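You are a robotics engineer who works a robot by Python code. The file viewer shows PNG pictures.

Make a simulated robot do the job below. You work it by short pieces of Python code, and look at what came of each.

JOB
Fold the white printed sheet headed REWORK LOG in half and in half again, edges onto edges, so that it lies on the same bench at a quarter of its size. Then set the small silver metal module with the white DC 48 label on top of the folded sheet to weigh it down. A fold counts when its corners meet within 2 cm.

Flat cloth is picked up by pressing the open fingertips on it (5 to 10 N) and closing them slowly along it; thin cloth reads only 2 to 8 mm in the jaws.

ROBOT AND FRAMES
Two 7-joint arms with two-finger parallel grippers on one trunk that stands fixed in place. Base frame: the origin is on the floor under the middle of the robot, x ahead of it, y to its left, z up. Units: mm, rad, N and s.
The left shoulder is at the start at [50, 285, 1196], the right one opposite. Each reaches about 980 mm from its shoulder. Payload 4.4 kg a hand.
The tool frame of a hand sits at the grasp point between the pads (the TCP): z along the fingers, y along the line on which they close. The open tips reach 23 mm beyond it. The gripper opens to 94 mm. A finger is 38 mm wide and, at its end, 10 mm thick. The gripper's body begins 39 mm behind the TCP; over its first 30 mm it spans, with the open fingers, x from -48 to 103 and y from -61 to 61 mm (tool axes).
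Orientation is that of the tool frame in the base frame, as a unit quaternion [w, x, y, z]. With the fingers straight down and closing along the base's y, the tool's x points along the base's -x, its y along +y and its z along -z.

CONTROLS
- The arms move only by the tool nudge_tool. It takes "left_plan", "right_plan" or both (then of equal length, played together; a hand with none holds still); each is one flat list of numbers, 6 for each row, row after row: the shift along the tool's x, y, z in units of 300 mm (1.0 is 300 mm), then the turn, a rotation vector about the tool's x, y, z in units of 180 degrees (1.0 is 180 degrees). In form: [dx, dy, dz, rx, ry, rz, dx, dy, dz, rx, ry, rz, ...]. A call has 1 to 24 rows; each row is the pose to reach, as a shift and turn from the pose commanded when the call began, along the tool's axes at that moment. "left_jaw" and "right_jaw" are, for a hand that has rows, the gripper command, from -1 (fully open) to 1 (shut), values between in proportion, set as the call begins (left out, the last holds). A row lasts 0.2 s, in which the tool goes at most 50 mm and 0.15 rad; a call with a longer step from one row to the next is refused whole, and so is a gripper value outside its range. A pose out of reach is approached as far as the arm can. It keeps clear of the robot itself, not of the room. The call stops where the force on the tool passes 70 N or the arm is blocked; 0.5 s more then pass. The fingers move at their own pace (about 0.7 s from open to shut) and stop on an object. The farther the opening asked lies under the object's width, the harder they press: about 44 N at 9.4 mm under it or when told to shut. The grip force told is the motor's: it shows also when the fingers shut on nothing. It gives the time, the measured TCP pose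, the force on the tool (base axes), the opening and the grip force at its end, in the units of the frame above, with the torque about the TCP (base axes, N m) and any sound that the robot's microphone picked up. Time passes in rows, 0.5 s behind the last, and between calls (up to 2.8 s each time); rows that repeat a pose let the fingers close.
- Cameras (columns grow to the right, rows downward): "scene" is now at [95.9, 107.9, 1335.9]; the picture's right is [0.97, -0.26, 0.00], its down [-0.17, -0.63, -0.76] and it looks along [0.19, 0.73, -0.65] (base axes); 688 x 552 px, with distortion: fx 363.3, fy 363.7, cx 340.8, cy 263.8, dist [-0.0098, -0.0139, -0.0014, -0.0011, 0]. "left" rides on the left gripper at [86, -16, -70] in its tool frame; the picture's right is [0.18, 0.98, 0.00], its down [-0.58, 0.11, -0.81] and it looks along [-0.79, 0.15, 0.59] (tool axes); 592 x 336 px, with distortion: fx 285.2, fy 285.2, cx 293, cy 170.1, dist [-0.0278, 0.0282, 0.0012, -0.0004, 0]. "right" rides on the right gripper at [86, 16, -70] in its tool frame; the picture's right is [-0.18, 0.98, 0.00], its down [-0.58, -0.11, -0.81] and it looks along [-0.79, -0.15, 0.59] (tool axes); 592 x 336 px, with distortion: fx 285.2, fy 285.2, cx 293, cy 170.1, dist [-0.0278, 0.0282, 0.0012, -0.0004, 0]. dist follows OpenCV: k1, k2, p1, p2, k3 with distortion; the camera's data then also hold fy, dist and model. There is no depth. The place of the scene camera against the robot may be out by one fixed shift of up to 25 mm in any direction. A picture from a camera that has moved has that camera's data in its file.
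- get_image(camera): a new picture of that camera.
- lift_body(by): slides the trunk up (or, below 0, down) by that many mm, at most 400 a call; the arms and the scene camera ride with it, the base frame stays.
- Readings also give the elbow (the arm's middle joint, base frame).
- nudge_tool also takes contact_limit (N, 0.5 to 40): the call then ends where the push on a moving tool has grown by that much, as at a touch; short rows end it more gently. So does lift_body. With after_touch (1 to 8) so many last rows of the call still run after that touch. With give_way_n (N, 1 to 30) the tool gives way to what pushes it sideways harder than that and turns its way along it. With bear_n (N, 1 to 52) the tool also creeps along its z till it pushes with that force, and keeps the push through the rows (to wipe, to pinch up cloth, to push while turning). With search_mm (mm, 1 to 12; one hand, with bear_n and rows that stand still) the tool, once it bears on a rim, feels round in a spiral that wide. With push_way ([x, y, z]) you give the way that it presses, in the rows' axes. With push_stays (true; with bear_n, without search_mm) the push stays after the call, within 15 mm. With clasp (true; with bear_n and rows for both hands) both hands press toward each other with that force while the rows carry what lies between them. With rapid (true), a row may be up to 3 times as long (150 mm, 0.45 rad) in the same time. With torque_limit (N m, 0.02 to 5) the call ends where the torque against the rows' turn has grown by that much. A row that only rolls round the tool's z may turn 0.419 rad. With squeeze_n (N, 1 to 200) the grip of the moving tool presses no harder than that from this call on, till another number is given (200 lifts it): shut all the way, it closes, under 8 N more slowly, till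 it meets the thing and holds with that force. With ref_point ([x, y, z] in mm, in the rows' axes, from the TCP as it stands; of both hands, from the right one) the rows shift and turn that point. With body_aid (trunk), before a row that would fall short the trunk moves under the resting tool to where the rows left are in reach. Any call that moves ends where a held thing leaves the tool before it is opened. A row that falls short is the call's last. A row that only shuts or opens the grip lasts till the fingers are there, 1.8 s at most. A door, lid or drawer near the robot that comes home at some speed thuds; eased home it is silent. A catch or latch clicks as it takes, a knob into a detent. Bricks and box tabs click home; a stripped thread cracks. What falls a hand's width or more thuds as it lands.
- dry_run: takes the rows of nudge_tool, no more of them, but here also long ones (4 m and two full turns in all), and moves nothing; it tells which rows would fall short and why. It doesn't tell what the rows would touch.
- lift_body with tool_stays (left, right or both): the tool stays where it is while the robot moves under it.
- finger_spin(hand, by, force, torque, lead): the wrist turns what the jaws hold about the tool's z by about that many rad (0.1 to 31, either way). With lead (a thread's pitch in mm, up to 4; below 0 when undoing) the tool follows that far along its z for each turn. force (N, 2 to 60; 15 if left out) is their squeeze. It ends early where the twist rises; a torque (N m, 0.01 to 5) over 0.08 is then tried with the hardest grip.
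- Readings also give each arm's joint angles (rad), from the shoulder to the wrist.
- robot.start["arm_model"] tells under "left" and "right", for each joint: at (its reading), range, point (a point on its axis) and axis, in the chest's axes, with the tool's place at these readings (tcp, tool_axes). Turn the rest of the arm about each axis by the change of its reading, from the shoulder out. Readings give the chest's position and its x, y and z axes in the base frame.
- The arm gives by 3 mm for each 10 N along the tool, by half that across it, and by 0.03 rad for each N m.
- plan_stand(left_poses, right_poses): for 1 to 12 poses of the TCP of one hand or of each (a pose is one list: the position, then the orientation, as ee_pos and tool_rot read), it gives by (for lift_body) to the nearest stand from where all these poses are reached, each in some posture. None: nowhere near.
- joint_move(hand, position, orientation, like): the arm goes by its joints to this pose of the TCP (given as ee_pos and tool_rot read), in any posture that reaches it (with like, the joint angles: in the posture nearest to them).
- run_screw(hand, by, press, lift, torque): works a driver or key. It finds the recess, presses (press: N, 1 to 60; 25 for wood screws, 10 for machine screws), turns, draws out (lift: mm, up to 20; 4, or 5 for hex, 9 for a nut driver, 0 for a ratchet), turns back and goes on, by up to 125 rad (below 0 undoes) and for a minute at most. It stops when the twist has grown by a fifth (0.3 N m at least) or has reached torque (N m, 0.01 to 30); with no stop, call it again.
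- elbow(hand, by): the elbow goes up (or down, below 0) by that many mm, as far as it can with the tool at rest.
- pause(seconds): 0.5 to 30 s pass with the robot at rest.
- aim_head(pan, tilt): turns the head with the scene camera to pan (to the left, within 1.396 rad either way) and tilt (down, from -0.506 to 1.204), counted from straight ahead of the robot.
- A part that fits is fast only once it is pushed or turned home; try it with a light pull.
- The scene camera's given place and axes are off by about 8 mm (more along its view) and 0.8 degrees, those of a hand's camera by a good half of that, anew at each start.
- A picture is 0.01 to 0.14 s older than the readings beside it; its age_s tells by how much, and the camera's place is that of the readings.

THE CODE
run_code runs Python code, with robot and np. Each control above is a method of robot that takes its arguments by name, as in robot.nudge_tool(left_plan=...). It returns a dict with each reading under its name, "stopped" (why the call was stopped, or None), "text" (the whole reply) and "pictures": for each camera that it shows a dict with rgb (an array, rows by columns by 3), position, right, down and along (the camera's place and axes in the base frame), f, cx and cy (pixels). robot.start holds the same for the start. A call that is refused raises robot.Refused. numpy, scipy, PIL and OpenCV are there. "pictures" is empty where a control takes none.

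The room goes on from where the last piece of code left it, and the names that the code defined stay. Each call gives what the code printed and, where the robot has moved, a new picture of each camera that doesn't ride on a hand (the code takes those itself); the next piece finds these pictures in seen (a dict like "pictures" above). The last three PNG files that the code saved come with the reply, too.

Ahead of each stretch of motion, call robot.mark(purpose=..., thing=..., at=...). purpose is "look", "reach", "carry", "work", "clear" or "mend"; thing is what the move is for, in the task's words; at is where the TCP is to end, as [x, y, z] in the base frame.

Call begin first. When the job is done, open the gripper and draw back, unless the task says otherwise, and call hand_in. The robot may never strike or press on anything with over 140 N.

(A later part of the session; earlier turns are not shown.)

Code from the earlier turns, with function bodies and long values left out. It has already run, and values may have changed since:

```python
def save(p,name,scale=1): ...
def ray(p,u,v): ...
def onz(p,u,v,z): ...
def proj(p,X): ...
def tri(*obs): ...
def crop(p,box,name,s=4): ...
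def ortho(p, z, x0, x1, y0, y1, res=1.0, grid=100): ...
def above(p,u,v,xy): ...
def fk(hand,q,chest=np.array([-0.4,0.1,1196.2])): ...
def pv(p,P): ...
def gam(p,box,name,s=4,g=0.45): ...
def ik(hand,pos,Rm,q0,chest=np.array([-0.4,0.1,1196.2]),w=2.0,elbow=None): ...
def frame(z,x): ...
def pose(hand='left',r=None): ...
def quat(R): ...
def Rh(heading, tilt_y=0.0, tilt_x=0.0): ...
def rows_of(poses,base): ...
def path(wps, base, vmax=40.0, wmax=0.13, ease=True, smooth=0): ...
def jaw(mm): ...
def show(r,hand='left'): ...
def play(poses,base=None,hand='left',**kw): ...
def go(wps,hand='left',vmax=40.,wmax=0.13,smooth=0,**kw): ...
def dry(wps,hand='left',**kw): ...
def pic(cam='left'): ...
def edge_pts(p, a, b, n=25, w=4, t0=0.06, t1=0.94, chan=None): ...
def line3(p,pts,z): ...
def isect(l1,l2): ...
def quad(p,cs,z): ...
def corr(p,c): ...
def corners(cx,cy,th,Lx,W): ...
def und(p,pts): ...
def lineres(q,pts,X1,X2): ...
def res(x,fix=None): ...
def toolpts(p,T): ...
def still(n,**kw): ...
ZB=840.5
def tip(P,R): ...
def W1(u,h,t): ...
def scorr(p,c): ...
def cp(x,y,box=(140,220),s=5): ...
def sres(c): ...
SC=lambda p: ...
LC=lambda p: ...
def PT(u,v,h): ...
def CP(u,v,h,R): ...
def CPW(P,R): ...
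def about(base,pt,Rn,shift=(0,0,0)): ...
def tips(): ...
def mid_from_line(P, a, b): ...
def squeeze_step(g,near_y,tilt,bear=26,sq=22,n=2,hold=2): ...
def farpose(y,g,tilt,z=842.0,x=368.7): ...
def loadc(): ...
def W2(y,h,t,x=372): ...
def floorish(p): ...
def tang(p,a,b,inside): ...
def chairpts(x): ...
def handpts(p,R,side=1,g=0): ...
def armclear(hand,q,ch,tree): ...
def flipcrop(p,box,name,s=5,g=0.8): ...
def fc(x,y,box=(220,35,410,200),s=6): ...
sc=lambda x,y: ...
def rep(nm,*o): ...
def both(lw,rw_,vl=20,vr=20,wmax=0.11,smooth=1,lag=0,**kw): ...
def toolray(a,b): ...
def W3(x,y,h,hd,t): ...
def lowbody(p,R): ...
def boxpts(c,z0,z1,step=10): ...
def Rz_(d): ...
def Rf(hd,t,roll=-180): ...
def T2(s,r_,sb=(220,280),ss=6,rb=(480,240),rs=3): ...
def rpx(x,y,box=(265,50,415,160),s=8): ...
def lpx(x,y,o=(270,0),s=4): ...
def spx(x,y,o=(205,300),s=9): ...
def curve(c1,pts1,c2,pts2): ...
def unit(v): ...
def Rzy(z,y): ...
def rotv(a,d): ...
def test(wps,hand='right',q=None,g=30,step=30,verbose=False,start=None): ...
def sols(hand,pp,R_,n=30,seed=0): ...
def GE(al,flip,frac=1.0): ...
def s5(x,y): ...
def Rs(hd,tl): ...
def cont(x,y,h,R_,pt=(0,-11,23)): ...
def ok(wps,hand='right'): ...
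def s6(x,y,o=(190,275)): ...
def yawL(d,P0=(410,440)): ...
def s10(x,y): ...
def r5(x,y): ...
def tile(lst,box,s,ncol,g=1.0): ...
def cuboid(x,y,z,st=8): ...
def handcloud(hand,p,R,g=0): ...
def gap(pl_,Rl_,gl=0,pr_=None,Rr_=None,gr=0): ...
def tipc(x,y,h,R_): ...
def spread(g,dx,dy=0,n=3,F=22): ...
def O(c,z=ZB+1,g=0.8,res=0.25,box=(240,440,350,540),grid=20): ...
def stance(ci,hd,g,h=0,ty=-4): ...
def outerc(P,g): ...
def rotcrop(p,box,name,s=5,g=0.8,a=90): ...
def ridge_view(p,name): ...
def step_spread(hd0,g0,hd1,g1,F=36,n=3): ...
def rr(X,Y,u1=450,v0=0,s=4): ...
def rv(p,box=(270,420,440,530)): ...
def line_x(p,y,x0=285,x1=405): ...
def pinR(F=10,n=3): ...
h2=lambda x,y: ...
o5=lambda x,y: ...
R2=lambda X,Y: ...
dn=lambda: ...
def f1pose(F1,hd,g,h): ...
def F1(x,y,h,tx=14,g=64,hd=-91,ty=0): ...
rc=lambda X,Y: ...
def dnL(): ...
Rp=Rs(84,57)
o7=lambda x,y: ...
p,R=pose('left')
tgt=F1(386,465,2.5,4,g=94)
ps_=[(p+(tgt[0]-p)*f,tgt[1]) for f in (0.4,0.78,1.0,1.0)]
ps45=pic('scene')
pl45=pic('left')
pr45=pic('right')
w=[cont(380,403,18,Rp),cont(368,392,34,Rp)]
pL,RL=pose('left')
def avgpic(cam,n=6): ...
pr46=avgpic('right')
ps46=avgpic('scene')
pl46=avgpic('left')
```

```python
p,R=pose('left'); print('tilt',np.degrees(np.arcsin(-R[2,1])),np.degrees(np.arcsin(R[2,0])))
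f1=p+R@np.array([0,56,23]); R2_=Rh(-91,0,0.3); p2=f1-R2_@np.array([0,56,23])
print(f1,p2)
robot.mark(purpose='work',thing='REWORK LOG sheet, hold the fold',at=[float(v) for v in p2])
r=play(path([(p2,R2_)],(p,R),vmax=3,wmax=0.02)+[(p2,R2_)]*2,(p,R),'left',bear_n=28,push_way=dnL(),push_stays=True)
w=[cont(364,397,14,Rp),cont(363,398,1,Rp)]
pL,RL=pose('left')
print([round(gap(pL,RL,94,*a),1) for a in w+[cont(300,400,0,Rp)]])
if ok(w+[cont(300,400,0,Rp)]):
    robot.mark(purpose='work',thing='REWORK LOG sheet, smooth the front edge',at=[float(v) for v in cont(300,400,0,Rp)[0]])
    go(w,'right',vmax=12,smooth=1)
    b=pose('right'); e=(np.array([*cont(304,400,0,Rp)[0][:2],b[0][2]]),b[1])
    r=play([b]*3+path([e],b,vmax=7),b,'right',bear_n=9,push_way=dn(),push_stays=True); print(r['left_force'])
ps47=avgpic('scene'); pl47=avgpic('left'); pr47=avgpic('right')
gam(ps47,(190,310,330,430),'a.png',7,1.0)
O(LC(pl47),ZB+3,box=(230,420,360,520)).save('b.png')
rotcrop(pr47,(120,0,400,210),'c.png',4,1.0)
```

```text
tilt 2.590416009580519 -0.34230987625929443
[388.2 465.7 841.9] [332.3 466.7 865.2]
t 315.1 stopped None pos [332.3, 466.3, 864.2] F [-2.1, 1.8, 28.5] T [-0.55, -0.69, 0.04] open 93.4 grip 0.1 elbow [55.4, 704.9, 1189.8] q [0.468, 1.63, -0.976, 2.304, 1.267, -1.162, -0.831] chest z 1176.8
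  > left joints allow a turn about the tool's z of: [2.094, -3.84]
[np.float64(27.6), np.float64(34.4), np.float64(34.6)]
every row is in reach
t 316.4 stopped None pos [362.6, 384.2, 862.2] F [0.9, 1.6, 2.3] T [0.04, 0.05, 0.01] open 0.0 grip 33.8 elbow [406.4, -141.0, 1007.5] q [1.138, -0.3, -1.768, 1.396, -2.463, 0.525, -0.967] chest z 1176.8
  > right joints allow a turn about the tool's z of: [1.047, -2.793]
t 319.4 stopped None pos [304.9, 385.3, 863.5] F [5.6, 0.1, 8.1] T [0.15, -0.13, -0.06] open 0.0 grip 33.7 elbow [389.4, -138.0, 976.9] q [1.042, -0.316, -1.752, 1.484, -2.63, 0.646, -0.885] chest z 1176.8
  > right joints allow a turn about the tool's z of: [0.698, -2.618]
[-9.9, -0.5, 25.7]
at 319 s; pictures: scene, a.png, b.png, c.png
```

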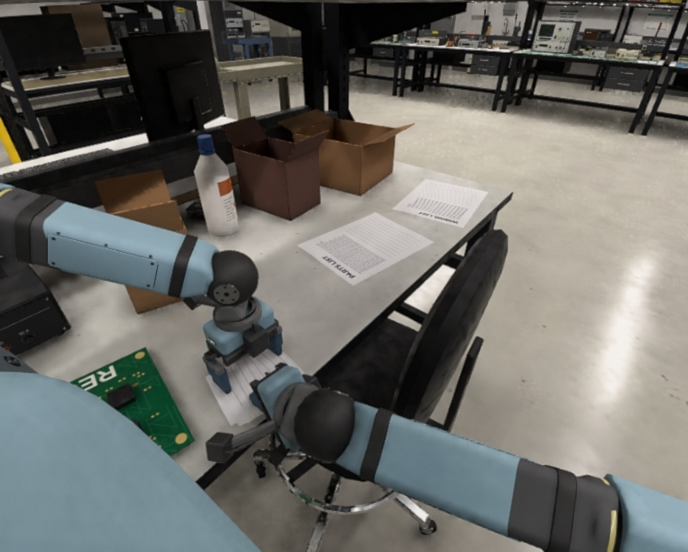

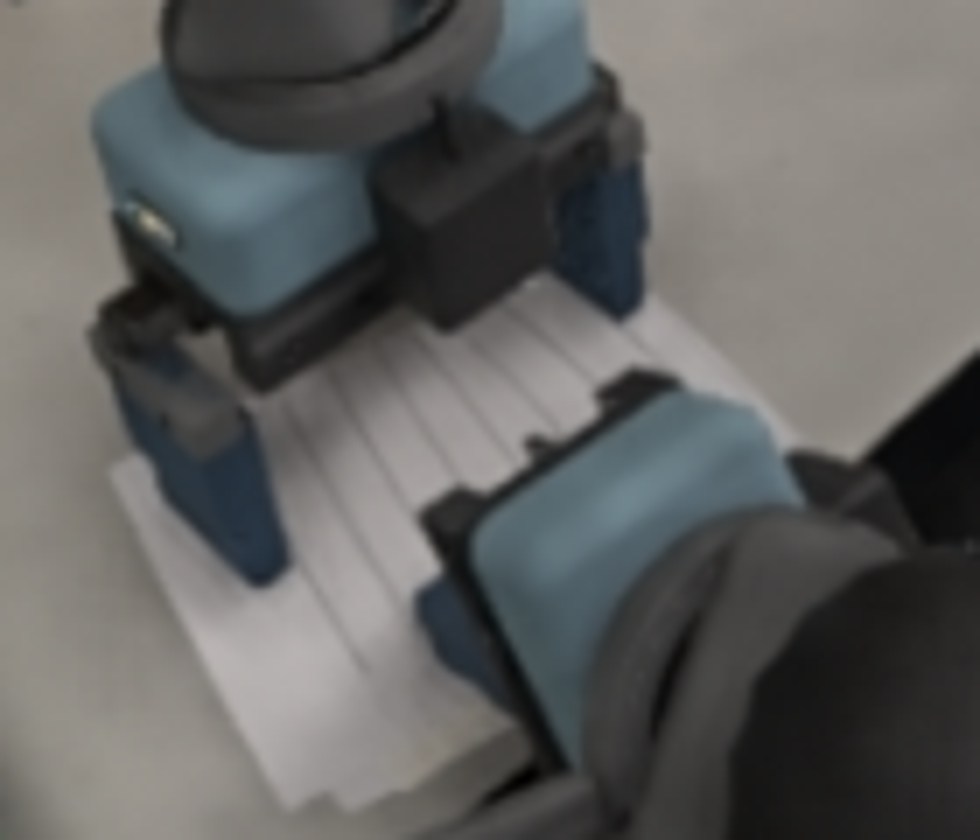

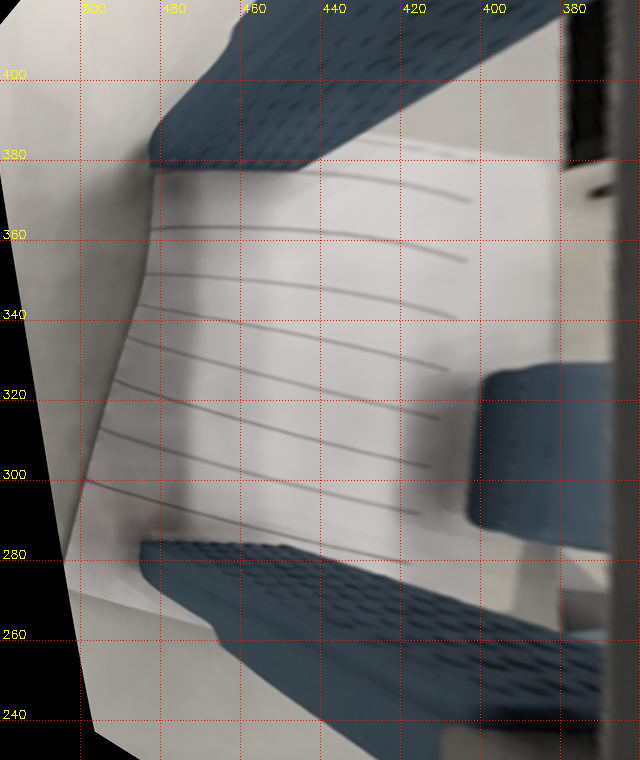

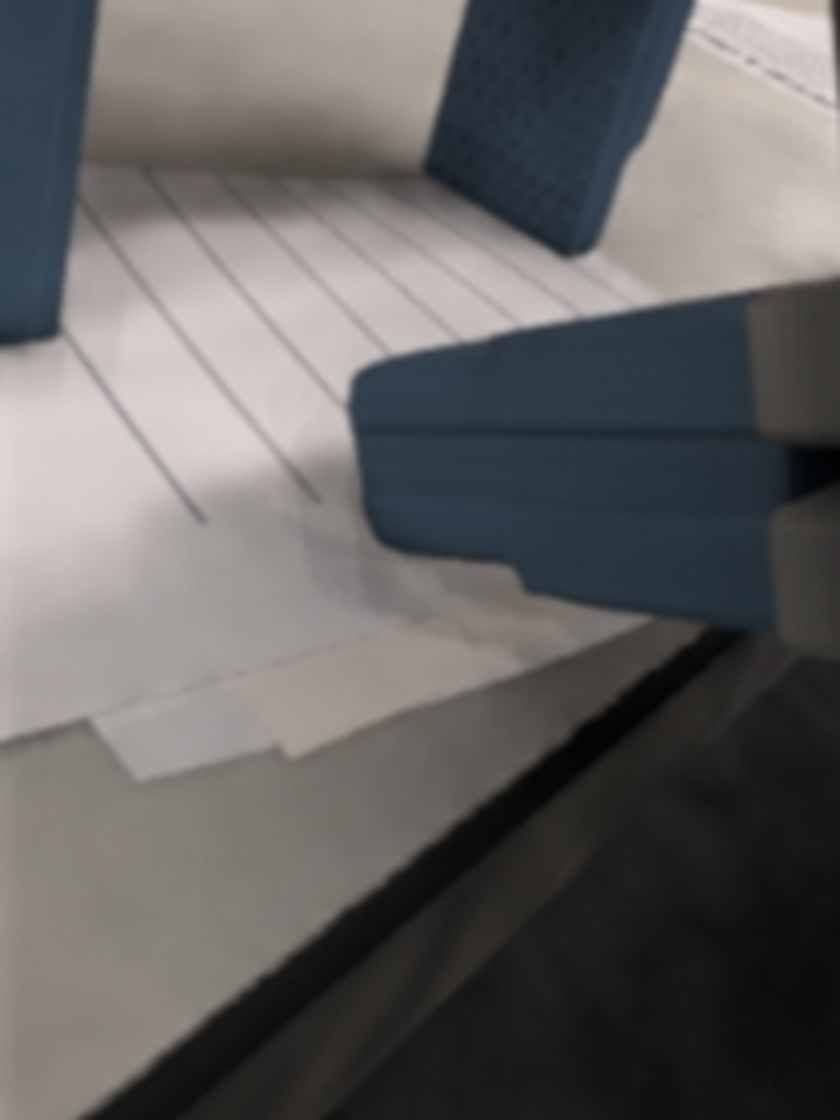

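```python
O(pr47,ZB+2,box=(230,330,360,440),res=0.125,grid=10).save('a.png')
O(SC(ps47),ZB+2,box=(230,330,360,440),res=0.125,grid=10).save('b.png')
print(pr47['position'])
```

```text
[214.1 344.1 912. ]
at 319 s; pictures: a.png, b.png
```

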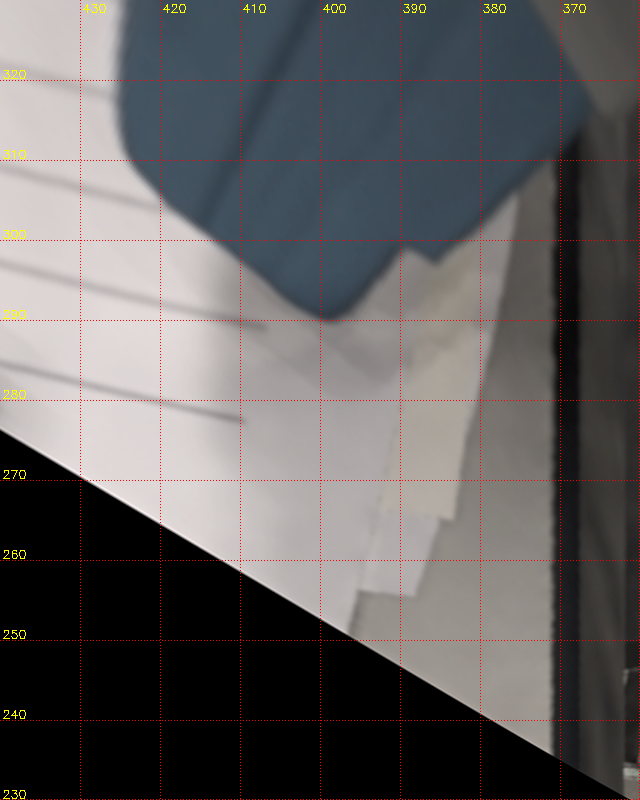

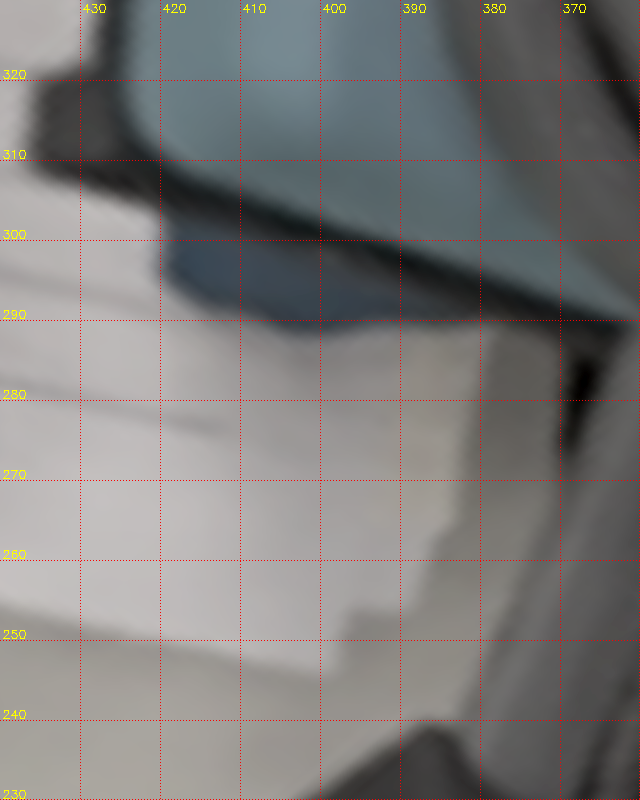

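```python
Rq=Rs(81,57)
w=[cont(308,397,8,Rp),cont(304,383,14,Rq)]
if ok(w):
    robot.mark(purpose='mend',thing='REWORK LOG sheet, inner layer corners',at=[float(v) for v in w[-1][0]])
    go(w,'right',vmax=8,smooth=1)
ps48=avgpic('scene'); pl48=avgpic('left'); pr48=avgpic('right')
O(pr48,ZB+2,box=(230,350,360,440),res=0.125,grid=10).save('a.png')
O(SC(ps48),ZB+2,box=(230,330,360,440),res=0.125,grid=10).save('b.png')
rotcrop(pr48,(120,0,400,210),'c.png',4,1.0)
print(pr48['position'])
```

```text
every row is in reach
t 321.5 stopped None pos [301.7, 371.3, 871.0] F [0.2, -0.6, 0.0] T [0.01, 0.01, 0.03] open 0.0 grip 34.2 elbow [387.6, -146.7, 965.9] q [1.021, -0.286, -1.726, 1.553, -2.69, 0.73, -0.829] chest z 1176.8
  > right joints allow a turn about the tool's z of: [0.698, -2.793]
[208.7 334.5 922. ]
at 322 s; pictures: scene, a.png, b.png, c.png
```

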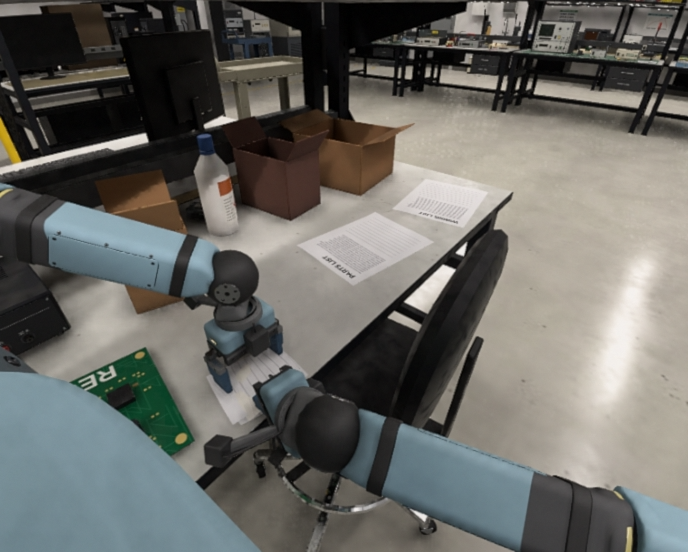

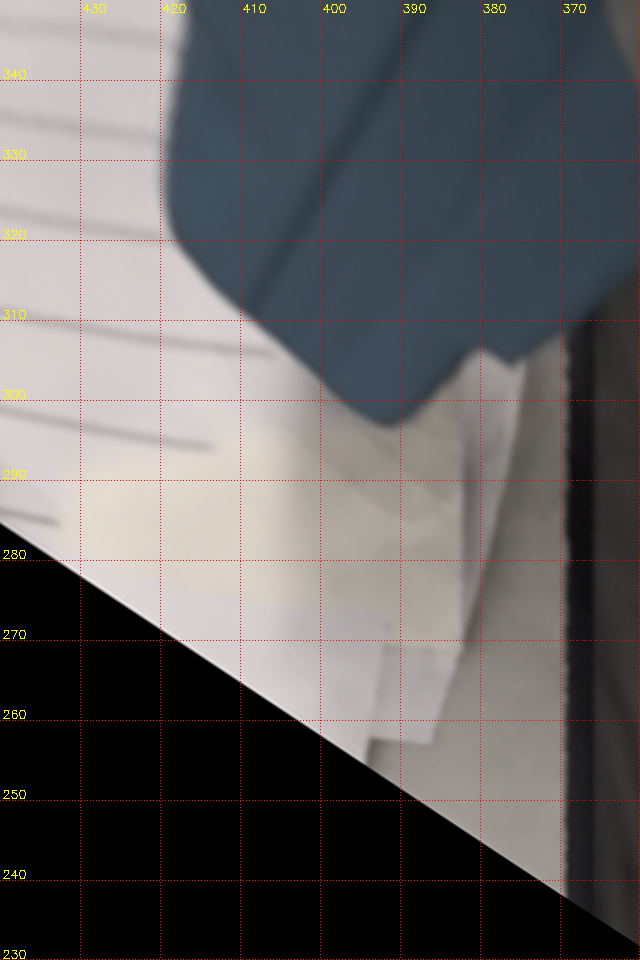

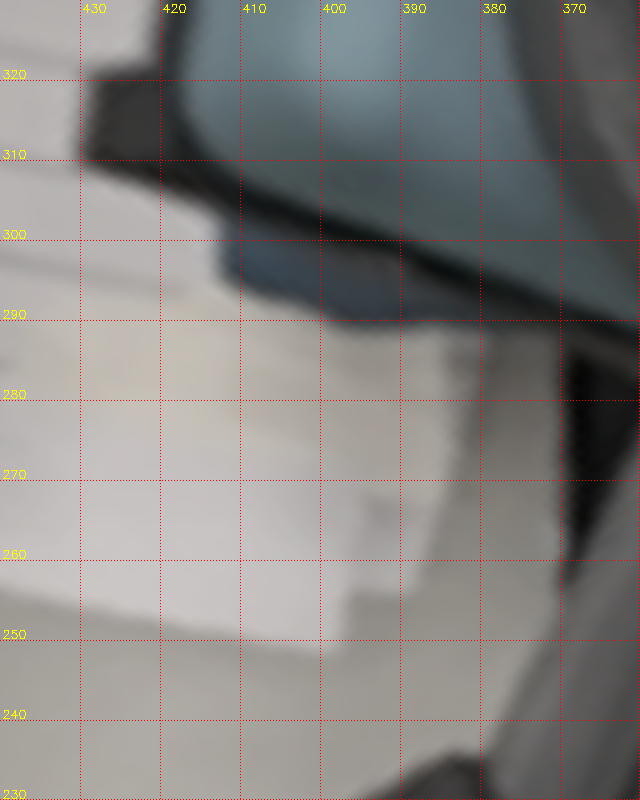

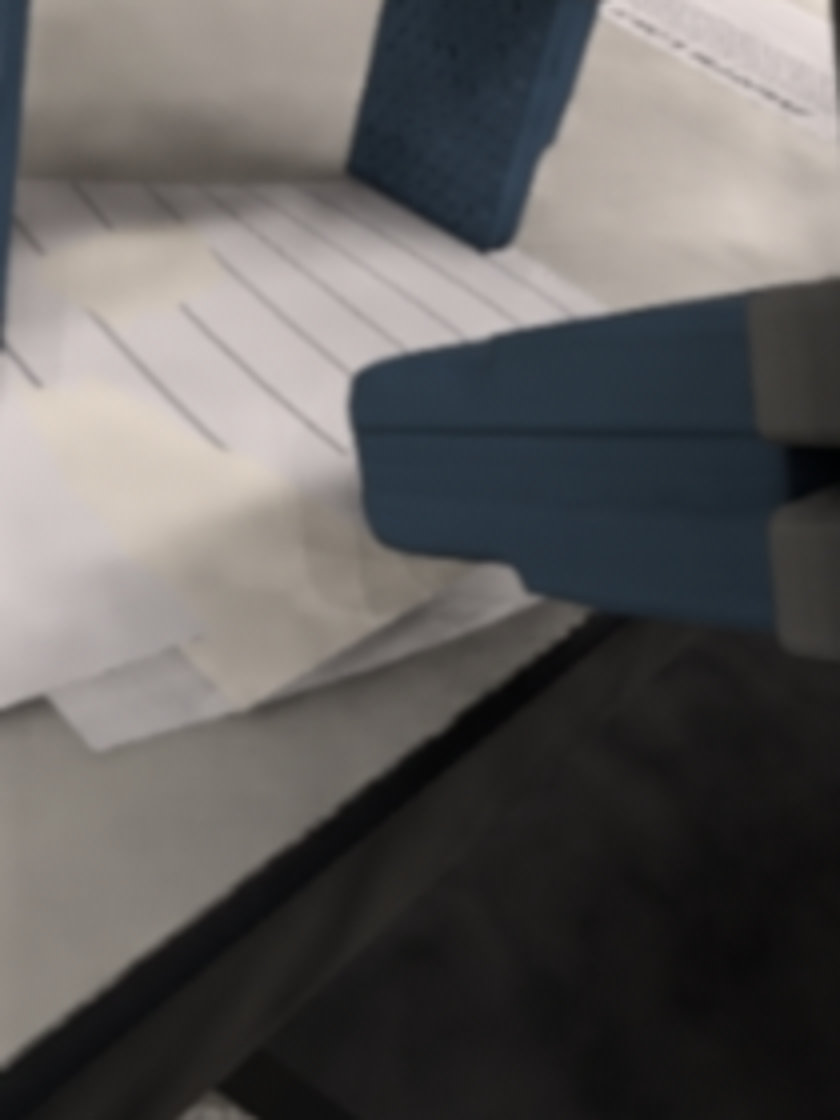

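```python
w=[cont(300,382,1,Rq)]
if ok(w+[cont(284,388,0,Rq)]):
    robot.mark(purpose='mend',thing='REWORK LOG sheet, inner layer corners',at=[float(v) for v in cont(284,388,0,Rq)[0]])
    go(w,'right',vmax=8)
    b=pose('right'); e=(b[0]+[-16,6,0],b[1])
    r=play([b]*4+path([e],b,vmax=4),b,'right',bear_n=12,push_way=dn(),push_stays=True); print(r['left_force'])
ps49=avgpic('scene'); pl49=avgpic('left'); pr49=avgpic('right')
O(pr49,ZB+2,box=(220,330,360,440),res=0.125,grid=10).save('a.png')
O(SC(ps49),ZB+2,box=(220,330,360,440),res=0.125,grid=10).save('b.png')
O(LC(pl49),ZB+3,box=(230,420,360,520)).save('c.png')
print(pr49['position'])
```

```text
every row is in reach
t 322.4 stopped None pos [296.7, 369.1, 863.2] F [0.2, 0.0, -0.3] T [-0.03, 0.04, -0.01] open 0.0 grip 34.1 elbow [383.7, -150.1, 959.4] q [1.004, -0.281, -1.735, 1.557, -2.716, 0.726, -0.822] chest z 1176.8
  > right joints allow a turn about the tool's z of: [0.698, -2.793]
t 324.7 stopped None pos [283.8, 374.7, 861.6] F [8.0, -4.1, 10.6] T [0.07, -0.14, -0.07] open 0.0 grip 33.7 elbow [374.9, -142.0, 951.1] q [0.974, -0.298, -1.74, 1.555, -2.763, 0.747, -0.805] chest z 1176.8
  > right joints allow a turn about the tool's z of: [0.524, -2.618]
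[-5.7, 1.3, 27.6]
[190.  336.6 911.6]
at 325 s; pictures: scene, a.png, b.png, c.png
```

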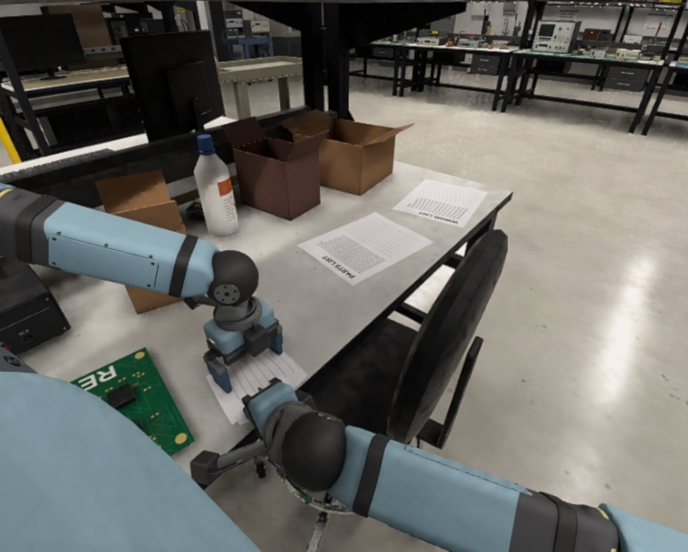

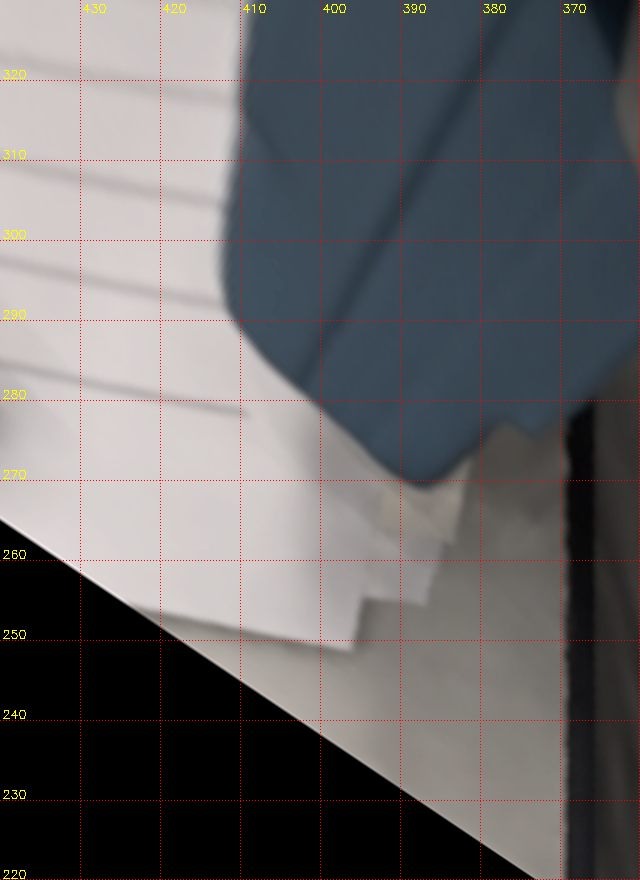

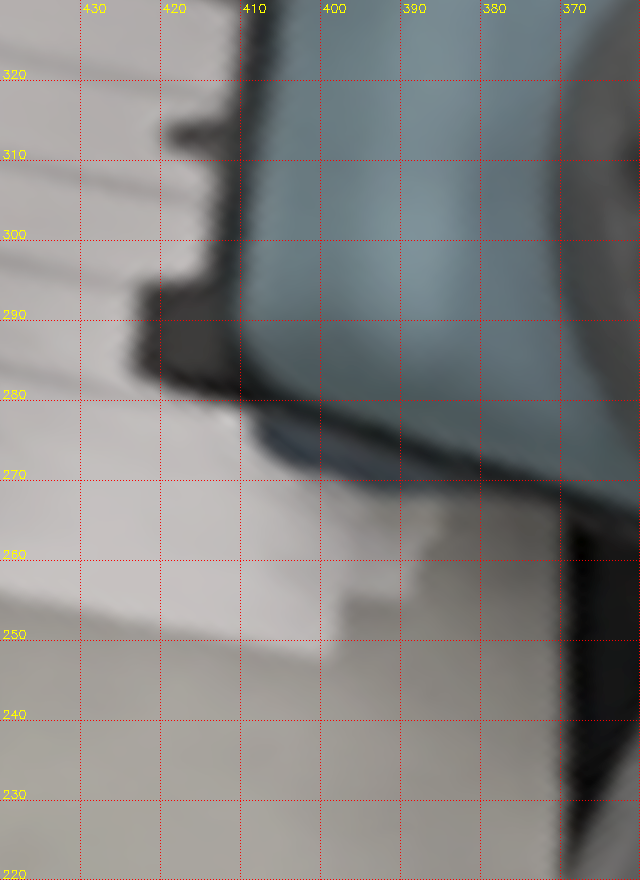

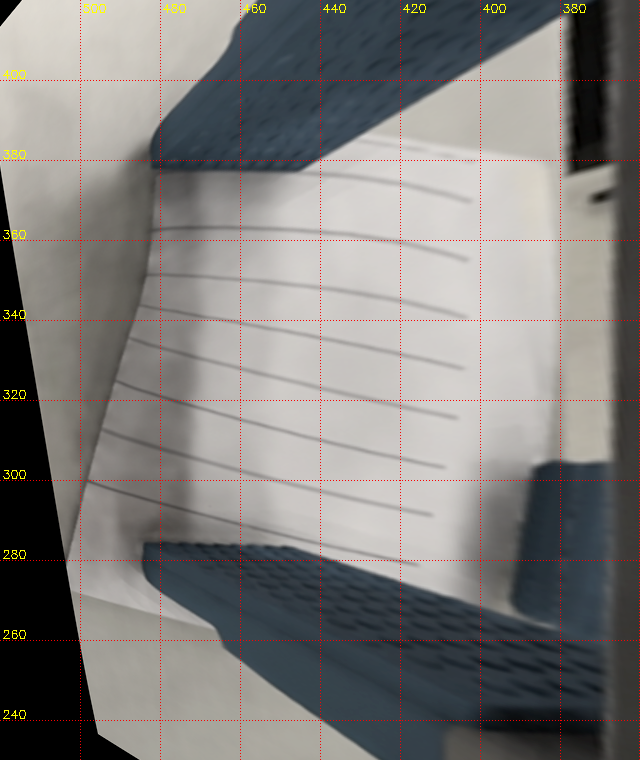

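```python
names=[k for k in globals() if k.startswith('ps') and k[2:].isdigit() and isinstance(globals()[k],dict)]
names.sort(key=lambda k:int(k[2:])); print(names)
sel=[n for n in names if 22<=int(n[2:])<=35]
tile(sel[:8],(150,280,340,450),2.2,4).save('a.png')
tile(sel[8:],(150,280,340,450),2.6,3).save('b.png')
```

```text
['ps1', 'ps2', 'ps3', 'ps5', 'ps6', 'ps7', 'ps8', 'ps9', 'ps10', 'ps11', 'ps12', 'ps13', 'ps14', 'ps15', 'ps16', 'ps17', 'ps18', 'ps19', 'ps20', 'ps21', 'ps22', 'ps23', 'ps24', 'ps25', 'ps26', 'ps27', 'ps28', 'ps29', 'ps30', 'ps32', 'ps33', 'ps34', 'ps35', 'ps36', 'ps37', 'ps38', 'ps39', 'ps40', 'ps41', 'ps42', 'ps43', 'ps44', 'ps45', 'ps46', 'ps47', 'ps48', 'ps49']
at 325 s; pictures: a.png, b.png
```

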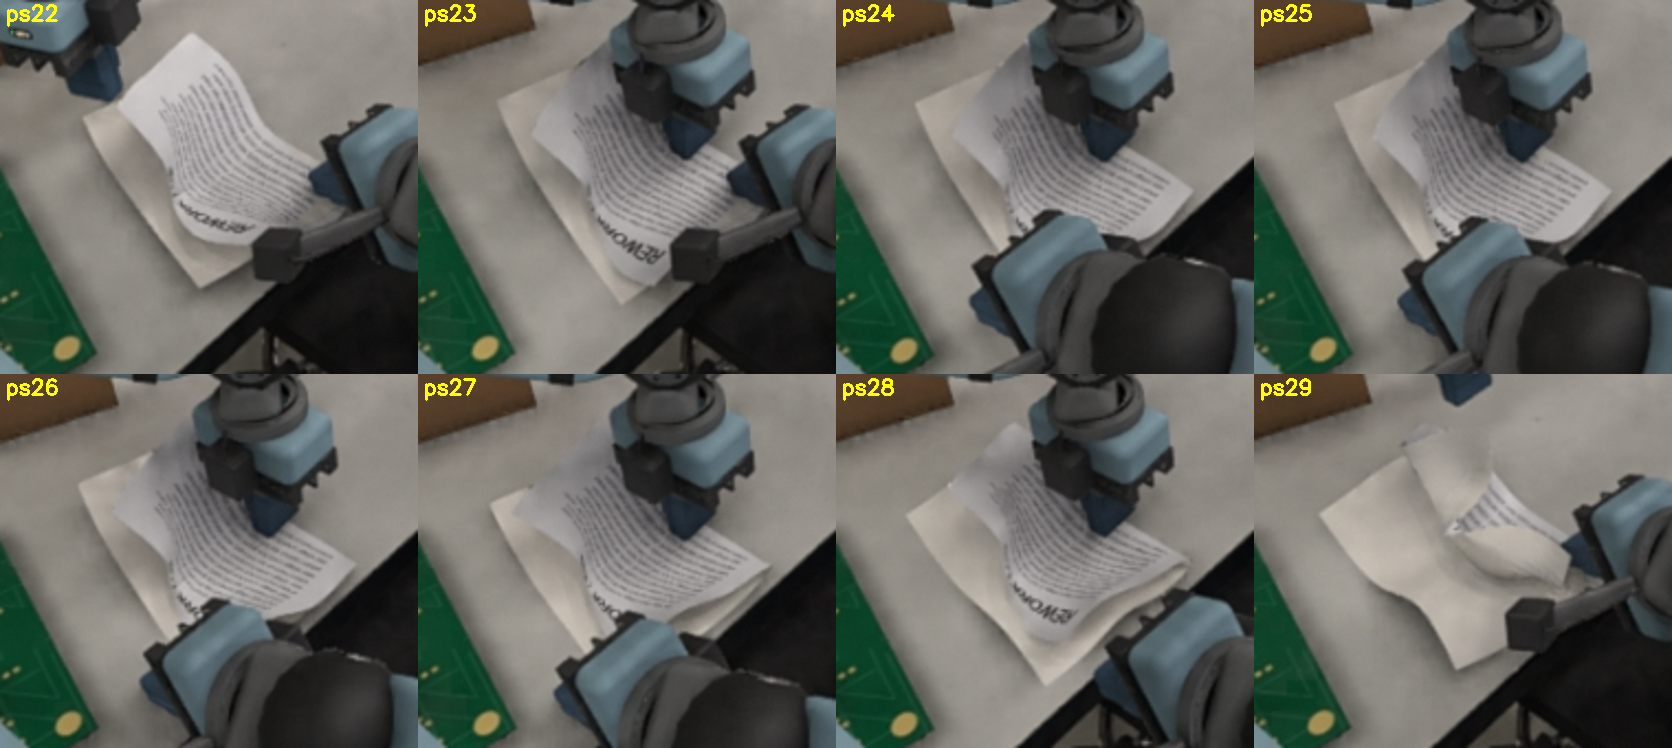

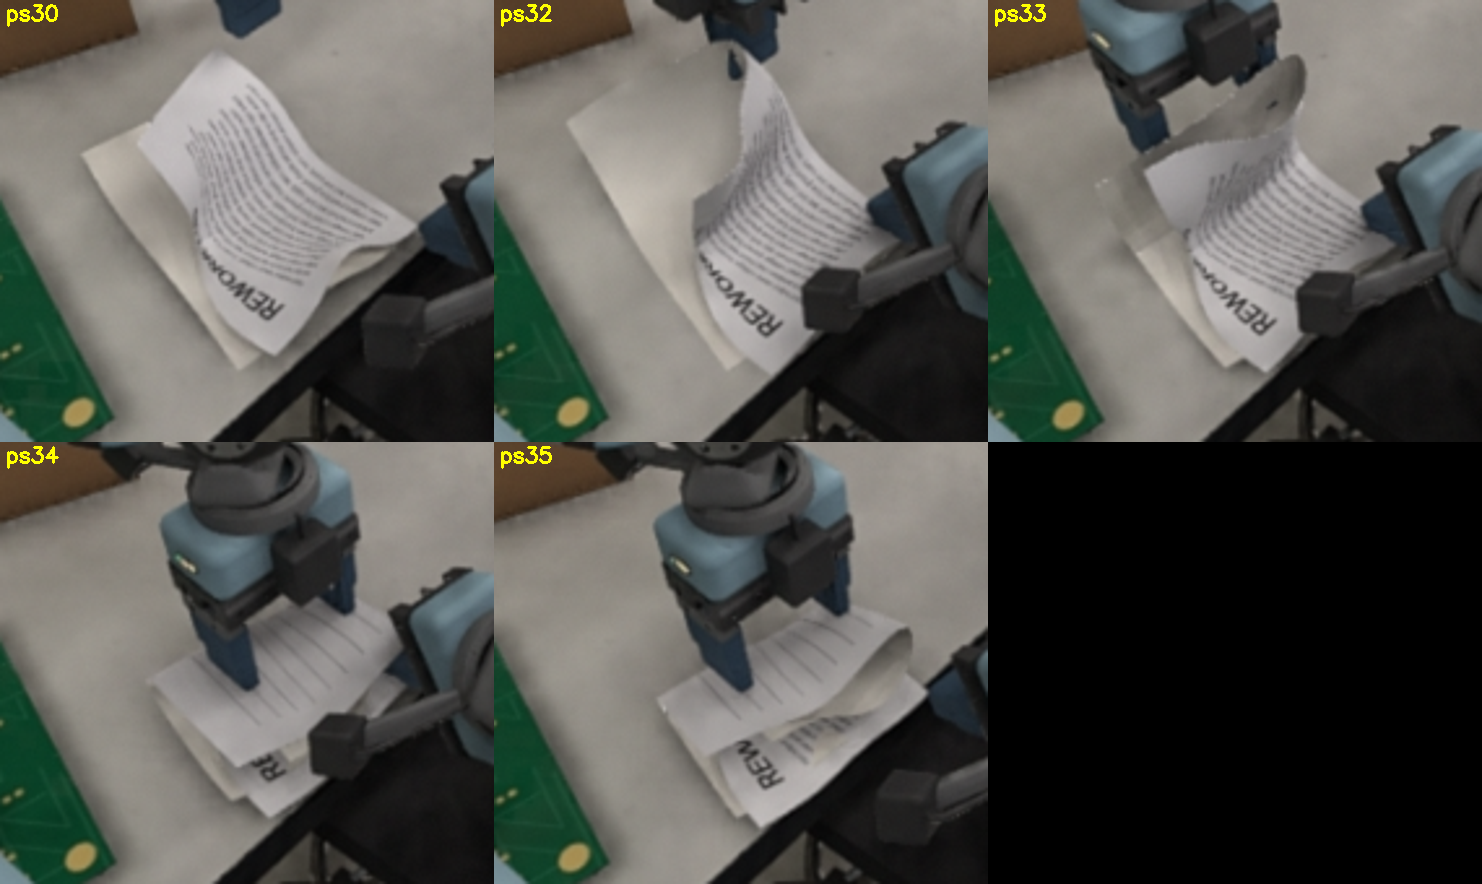

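```python
p,R=pose('left'); R2_=Rh(-91,0,-0.3)
robot.mark(purpose='mend',thing='REWORK LOG sheet, hold the fold',at=[float(v) for v in p])
r=play([(p,R2_)]*4,(p,R),'left',bear_n=44,push_way=dnL(),push_stays=True); print(r['right_force'])
b=pose('right'); e=(b[0]+[-11,2,0],b[1])
if ok([e]):
    robot.mark(purpose='mend',thing='REWORK LOG sheet, inner layer corners',at=[float(v) for v in e[0]])
    r=play([b]*3+path([e],b,vmax=2.5),b,'right',bear_n=24,push_way=dn(),push_stays=True); print(r['left_force'],r['left_torque'] if 'left_torque' in r else '')
ps50=avgpic('scene'); pl50=avgpic('left'); pr50=avgpic('right')
O(pr50,ZB+2,box=(220,330,360,440),res=0.125,grid=10).save('a.png')
O(SC(ps50),ZB+2,box=(220,330,360,440),res=0.125,grid=10).save('b.png')
O(LC(pl50),ZB+3,box=(230,420,360,520)).save('c.png')
print(pr50['position'])
```

```text
t 325.7 stopped None pos [331.7, 464.0, 863.8] F [-5.9, 2.0, 43.4] T [-0.74, -0.22, -0.48] open 92.5 grip 0.0 elbow [56.5, 705.2, 1190.1] q [0.464, 1.63, -0.977, 2.302, 1.267, -1.152, -0.841] chest z 1176.2
  > left joints allow a turn about the tool's z of: [2.094, -3.665]
[8.5, -0.8, 12.9]
every row is in reach
t 328.0 stopped None pos [276.8, 375.2, 860.4] F [17.1, -0.9, 22.4] T [0.34, -0.21, -0.28] open 0.0 grip 33.5 elbow [368.6, -140.0, 947.0] q [0.951, -0.302, -1.74, 1.56, -2.801, 0.757, -0.791] chest z 1177.3
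  > right joints allow a turn about the tool's z of: [0.524, -2.618]
[-7.8, 2.5, 41.9] [-0.75, -0.25, -0.6]
[183.6 338.  910.5]
at 328 s; pictures: scene, a.png, b.png, c.png
```

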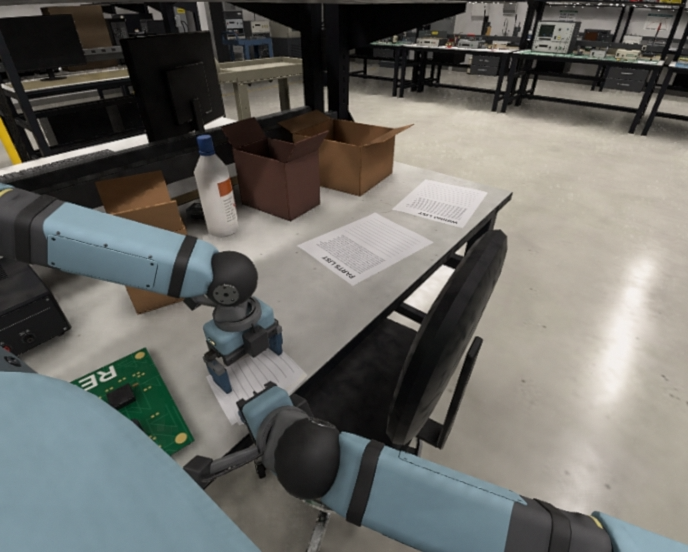

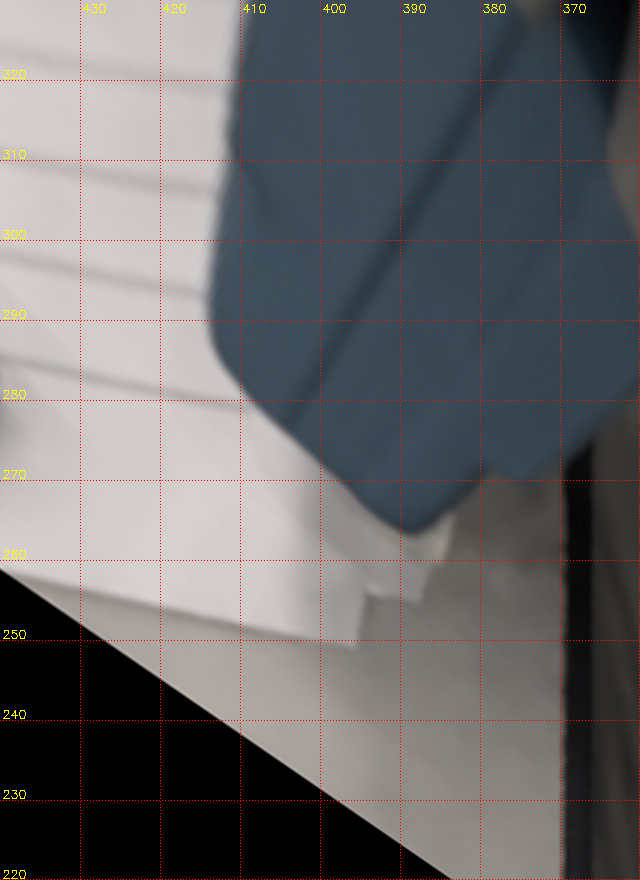

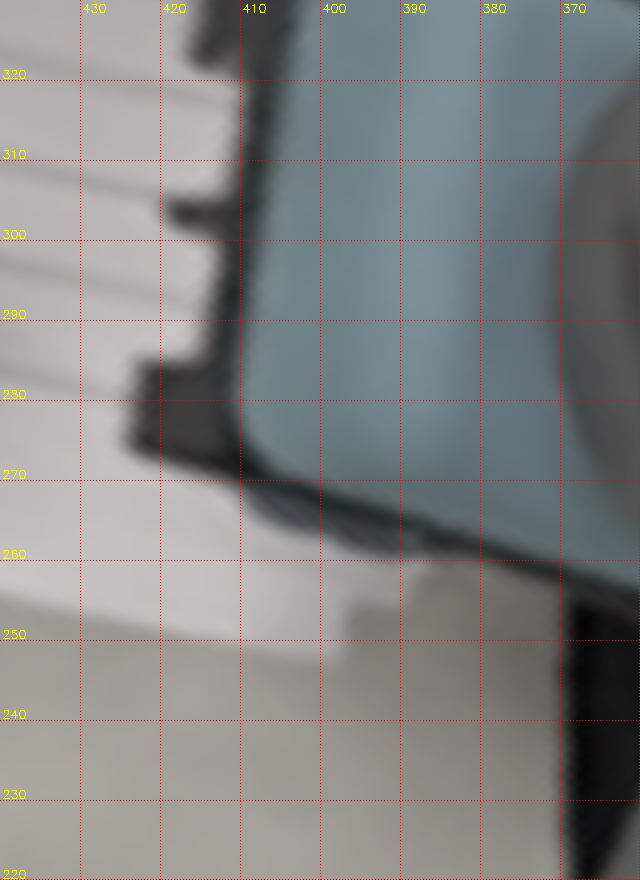

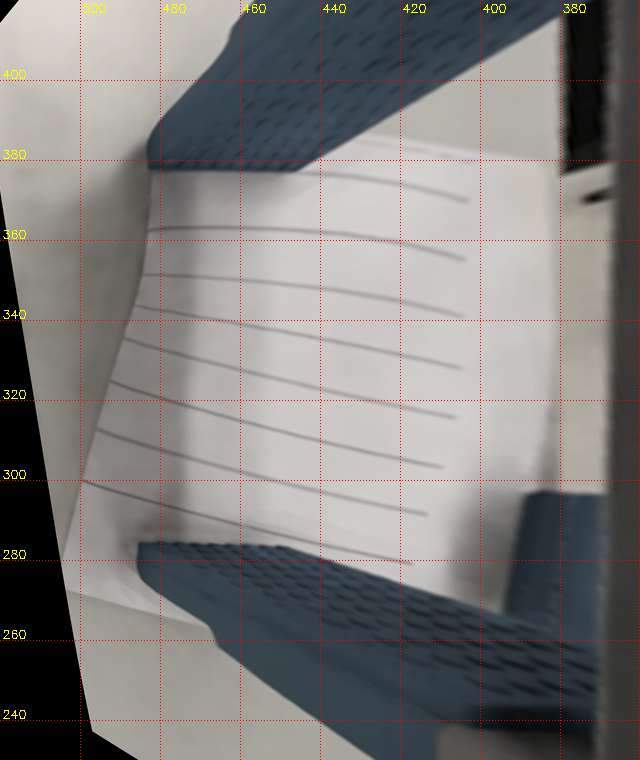

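```python
b=pose('right')
w=[(b[0]+[2,0,8],b[1]),(b[0]+[8,-3,20],b[1])]
robot.mark(purpose='mend',thing='REWORK LOG sheet, inner layer corners',at=[float(v) for v in w[-1][0]])
r=go(w,'right',vmax=7); print(r['left_force'],r['left_torque'])
ps51=avgpic('scene'); pl51=avgpic('left'); pr51=avgpic('right')
O(pr51,ZB+2,box=(220,330,360,440),res=0.125,grid=10).save('a.png')
O(SC(ps51),ZB+2,box=(220,330,360,440),res=0.125,grid=10).save('b.png')
O(LC(pl51),ZB+3,box=(230,420,360,520)).save('c.png')
print(pr51['position'])
```

```text
t 329.5 stopped None pos [278.2, 374.4, 873.5] F [0.1, 0.6, 0.1] T [0.03, 0.0, 0.0] open 0.0 grip 33.9 elbow [378.4, -141.4, 956.0] q [0.986, -0.302, -1.731, 1.574, -2.738, 0.77, -0.808] chest z 1177.4
  > right joints allow a turn about the tool's z of: [0.524, -2.618]
[-7.2, -0.9, 41.5] [-0.75, -0.23, -0.41]
[185.9 335.3 922.4]
at 329 s; pictures: scene, a.png, b.png, c.png
```

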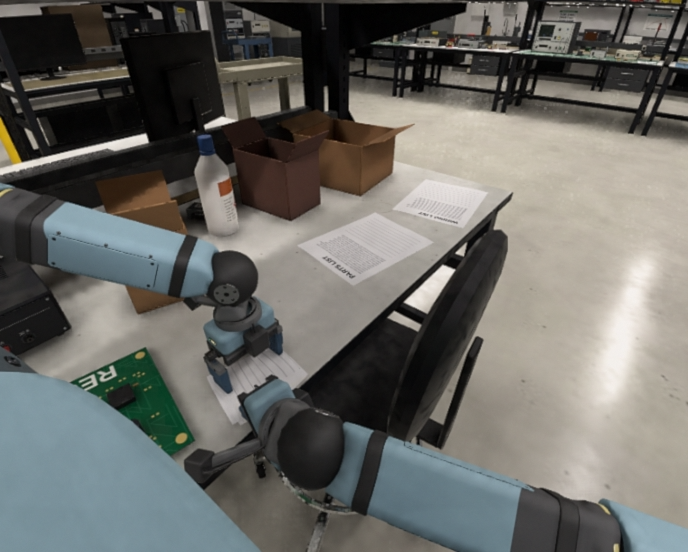

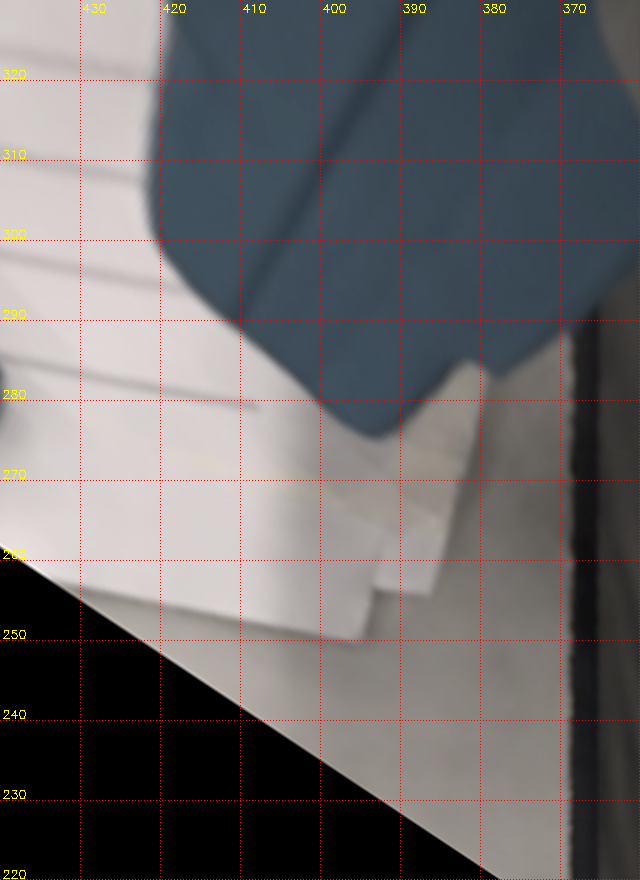

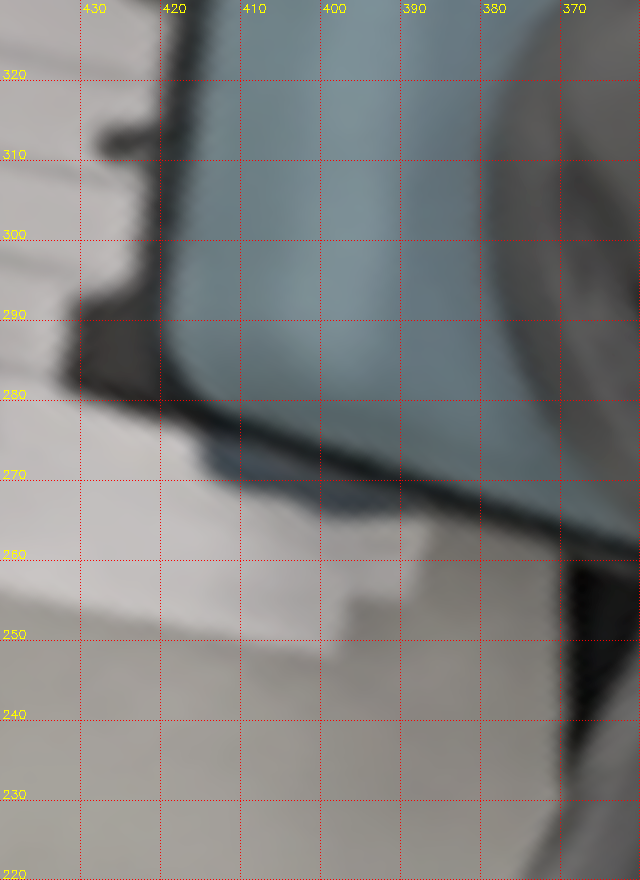

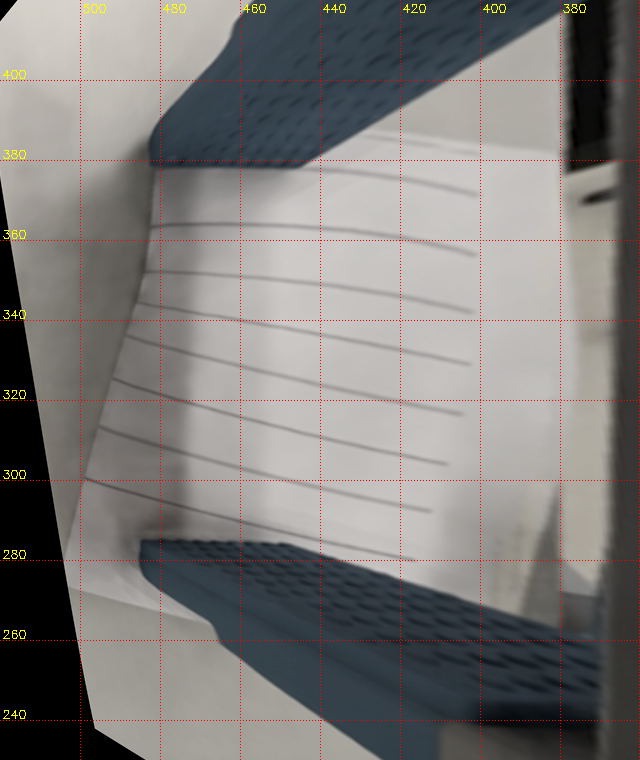

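```python
w=[cont(320,381,14,Rq),cont(335,380,1.5,Rq)]
pL,RL=pose('left'); print([round(gap(pL,RL,94,*a),1) for a in w])
if ok(w+[cont(274,388,0,Rq)]):
    robot.mark(purpose='mend',thing='REWORK LOG sheet, inner layer corners',at=[float(v) for v in cont(277,388,0,Rq)[0]])
    go(w,'right',vmax=16,smooth=1)
    b=pose('right'); print(b[0]+b[1]@np.array([0,-11,23.]))
    e1=(np.array([*cont(300,384,0,Rq)[0][:2],b[0][2]]),b[1]); e2=(np.array([*cont(273,389,0,Rq)[0][:2],b[0][2]]),b[1])
    r=play([b]*3+path([e1,e2],b,vmax=4),b,'right',bear_n=26,push_way=dn(),push_stays=True); print(r['left_force'],r['left_torque'])
ps52=avgpic('scene'); pl52=avgpic('left'); pr52=avgpic('right')
O(pr52,ZB+2,box=(220,330,360,440),res=0.125,grid=10).save('a.png')
O(SC(ps52),ZB+2,box=(220,330,360,440),res=0.125,grid=10).save('b.png')
O(LC(pl52),ZB+3,box=(230,420,360,520)).save('c.png')
print(pr52['position'])
```

```text
[np.float64(37.7), np.float64(46.3)]
every row is in reach
t 331.4 stopped None pos [332.0, 367.3, 861.3] F [-0.5, -2.4, 1.8] T [0.04, 0.04, 0.02] open 0.0 grip 33.8 elbow [392.7, -155.1, 970.9] q [1.038, -0.262, -1.724, 1.504, -2.642, 0.66, -0.88] chest z 1177.4
  > right joints allow a turn about the tool's z of: [0.873, -2.793]
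[334.  380.6 839.6]
t 335.8 stopped None pos [277.2, 373.6, 861.6] F [20.0, -2.6, 27.4] T [0.33, -0.18, -0.34] open 0.0 grip 33.5 elbow [366.5, -143.9, 940.0] q [0.939, -0.295, -1.728, 1.562, -2.8, 0.759, -0.81] chest z 1178.0
  > right joints allow a turn about the tool's z of: [0.524, -2.618]
[-9.2, 2.8, 44.6] [-0.79, -0.21, -0.75]
[184.7 336.2 911.7]
at 336 s; pictures: scene, a.png, b.png, c.png
```

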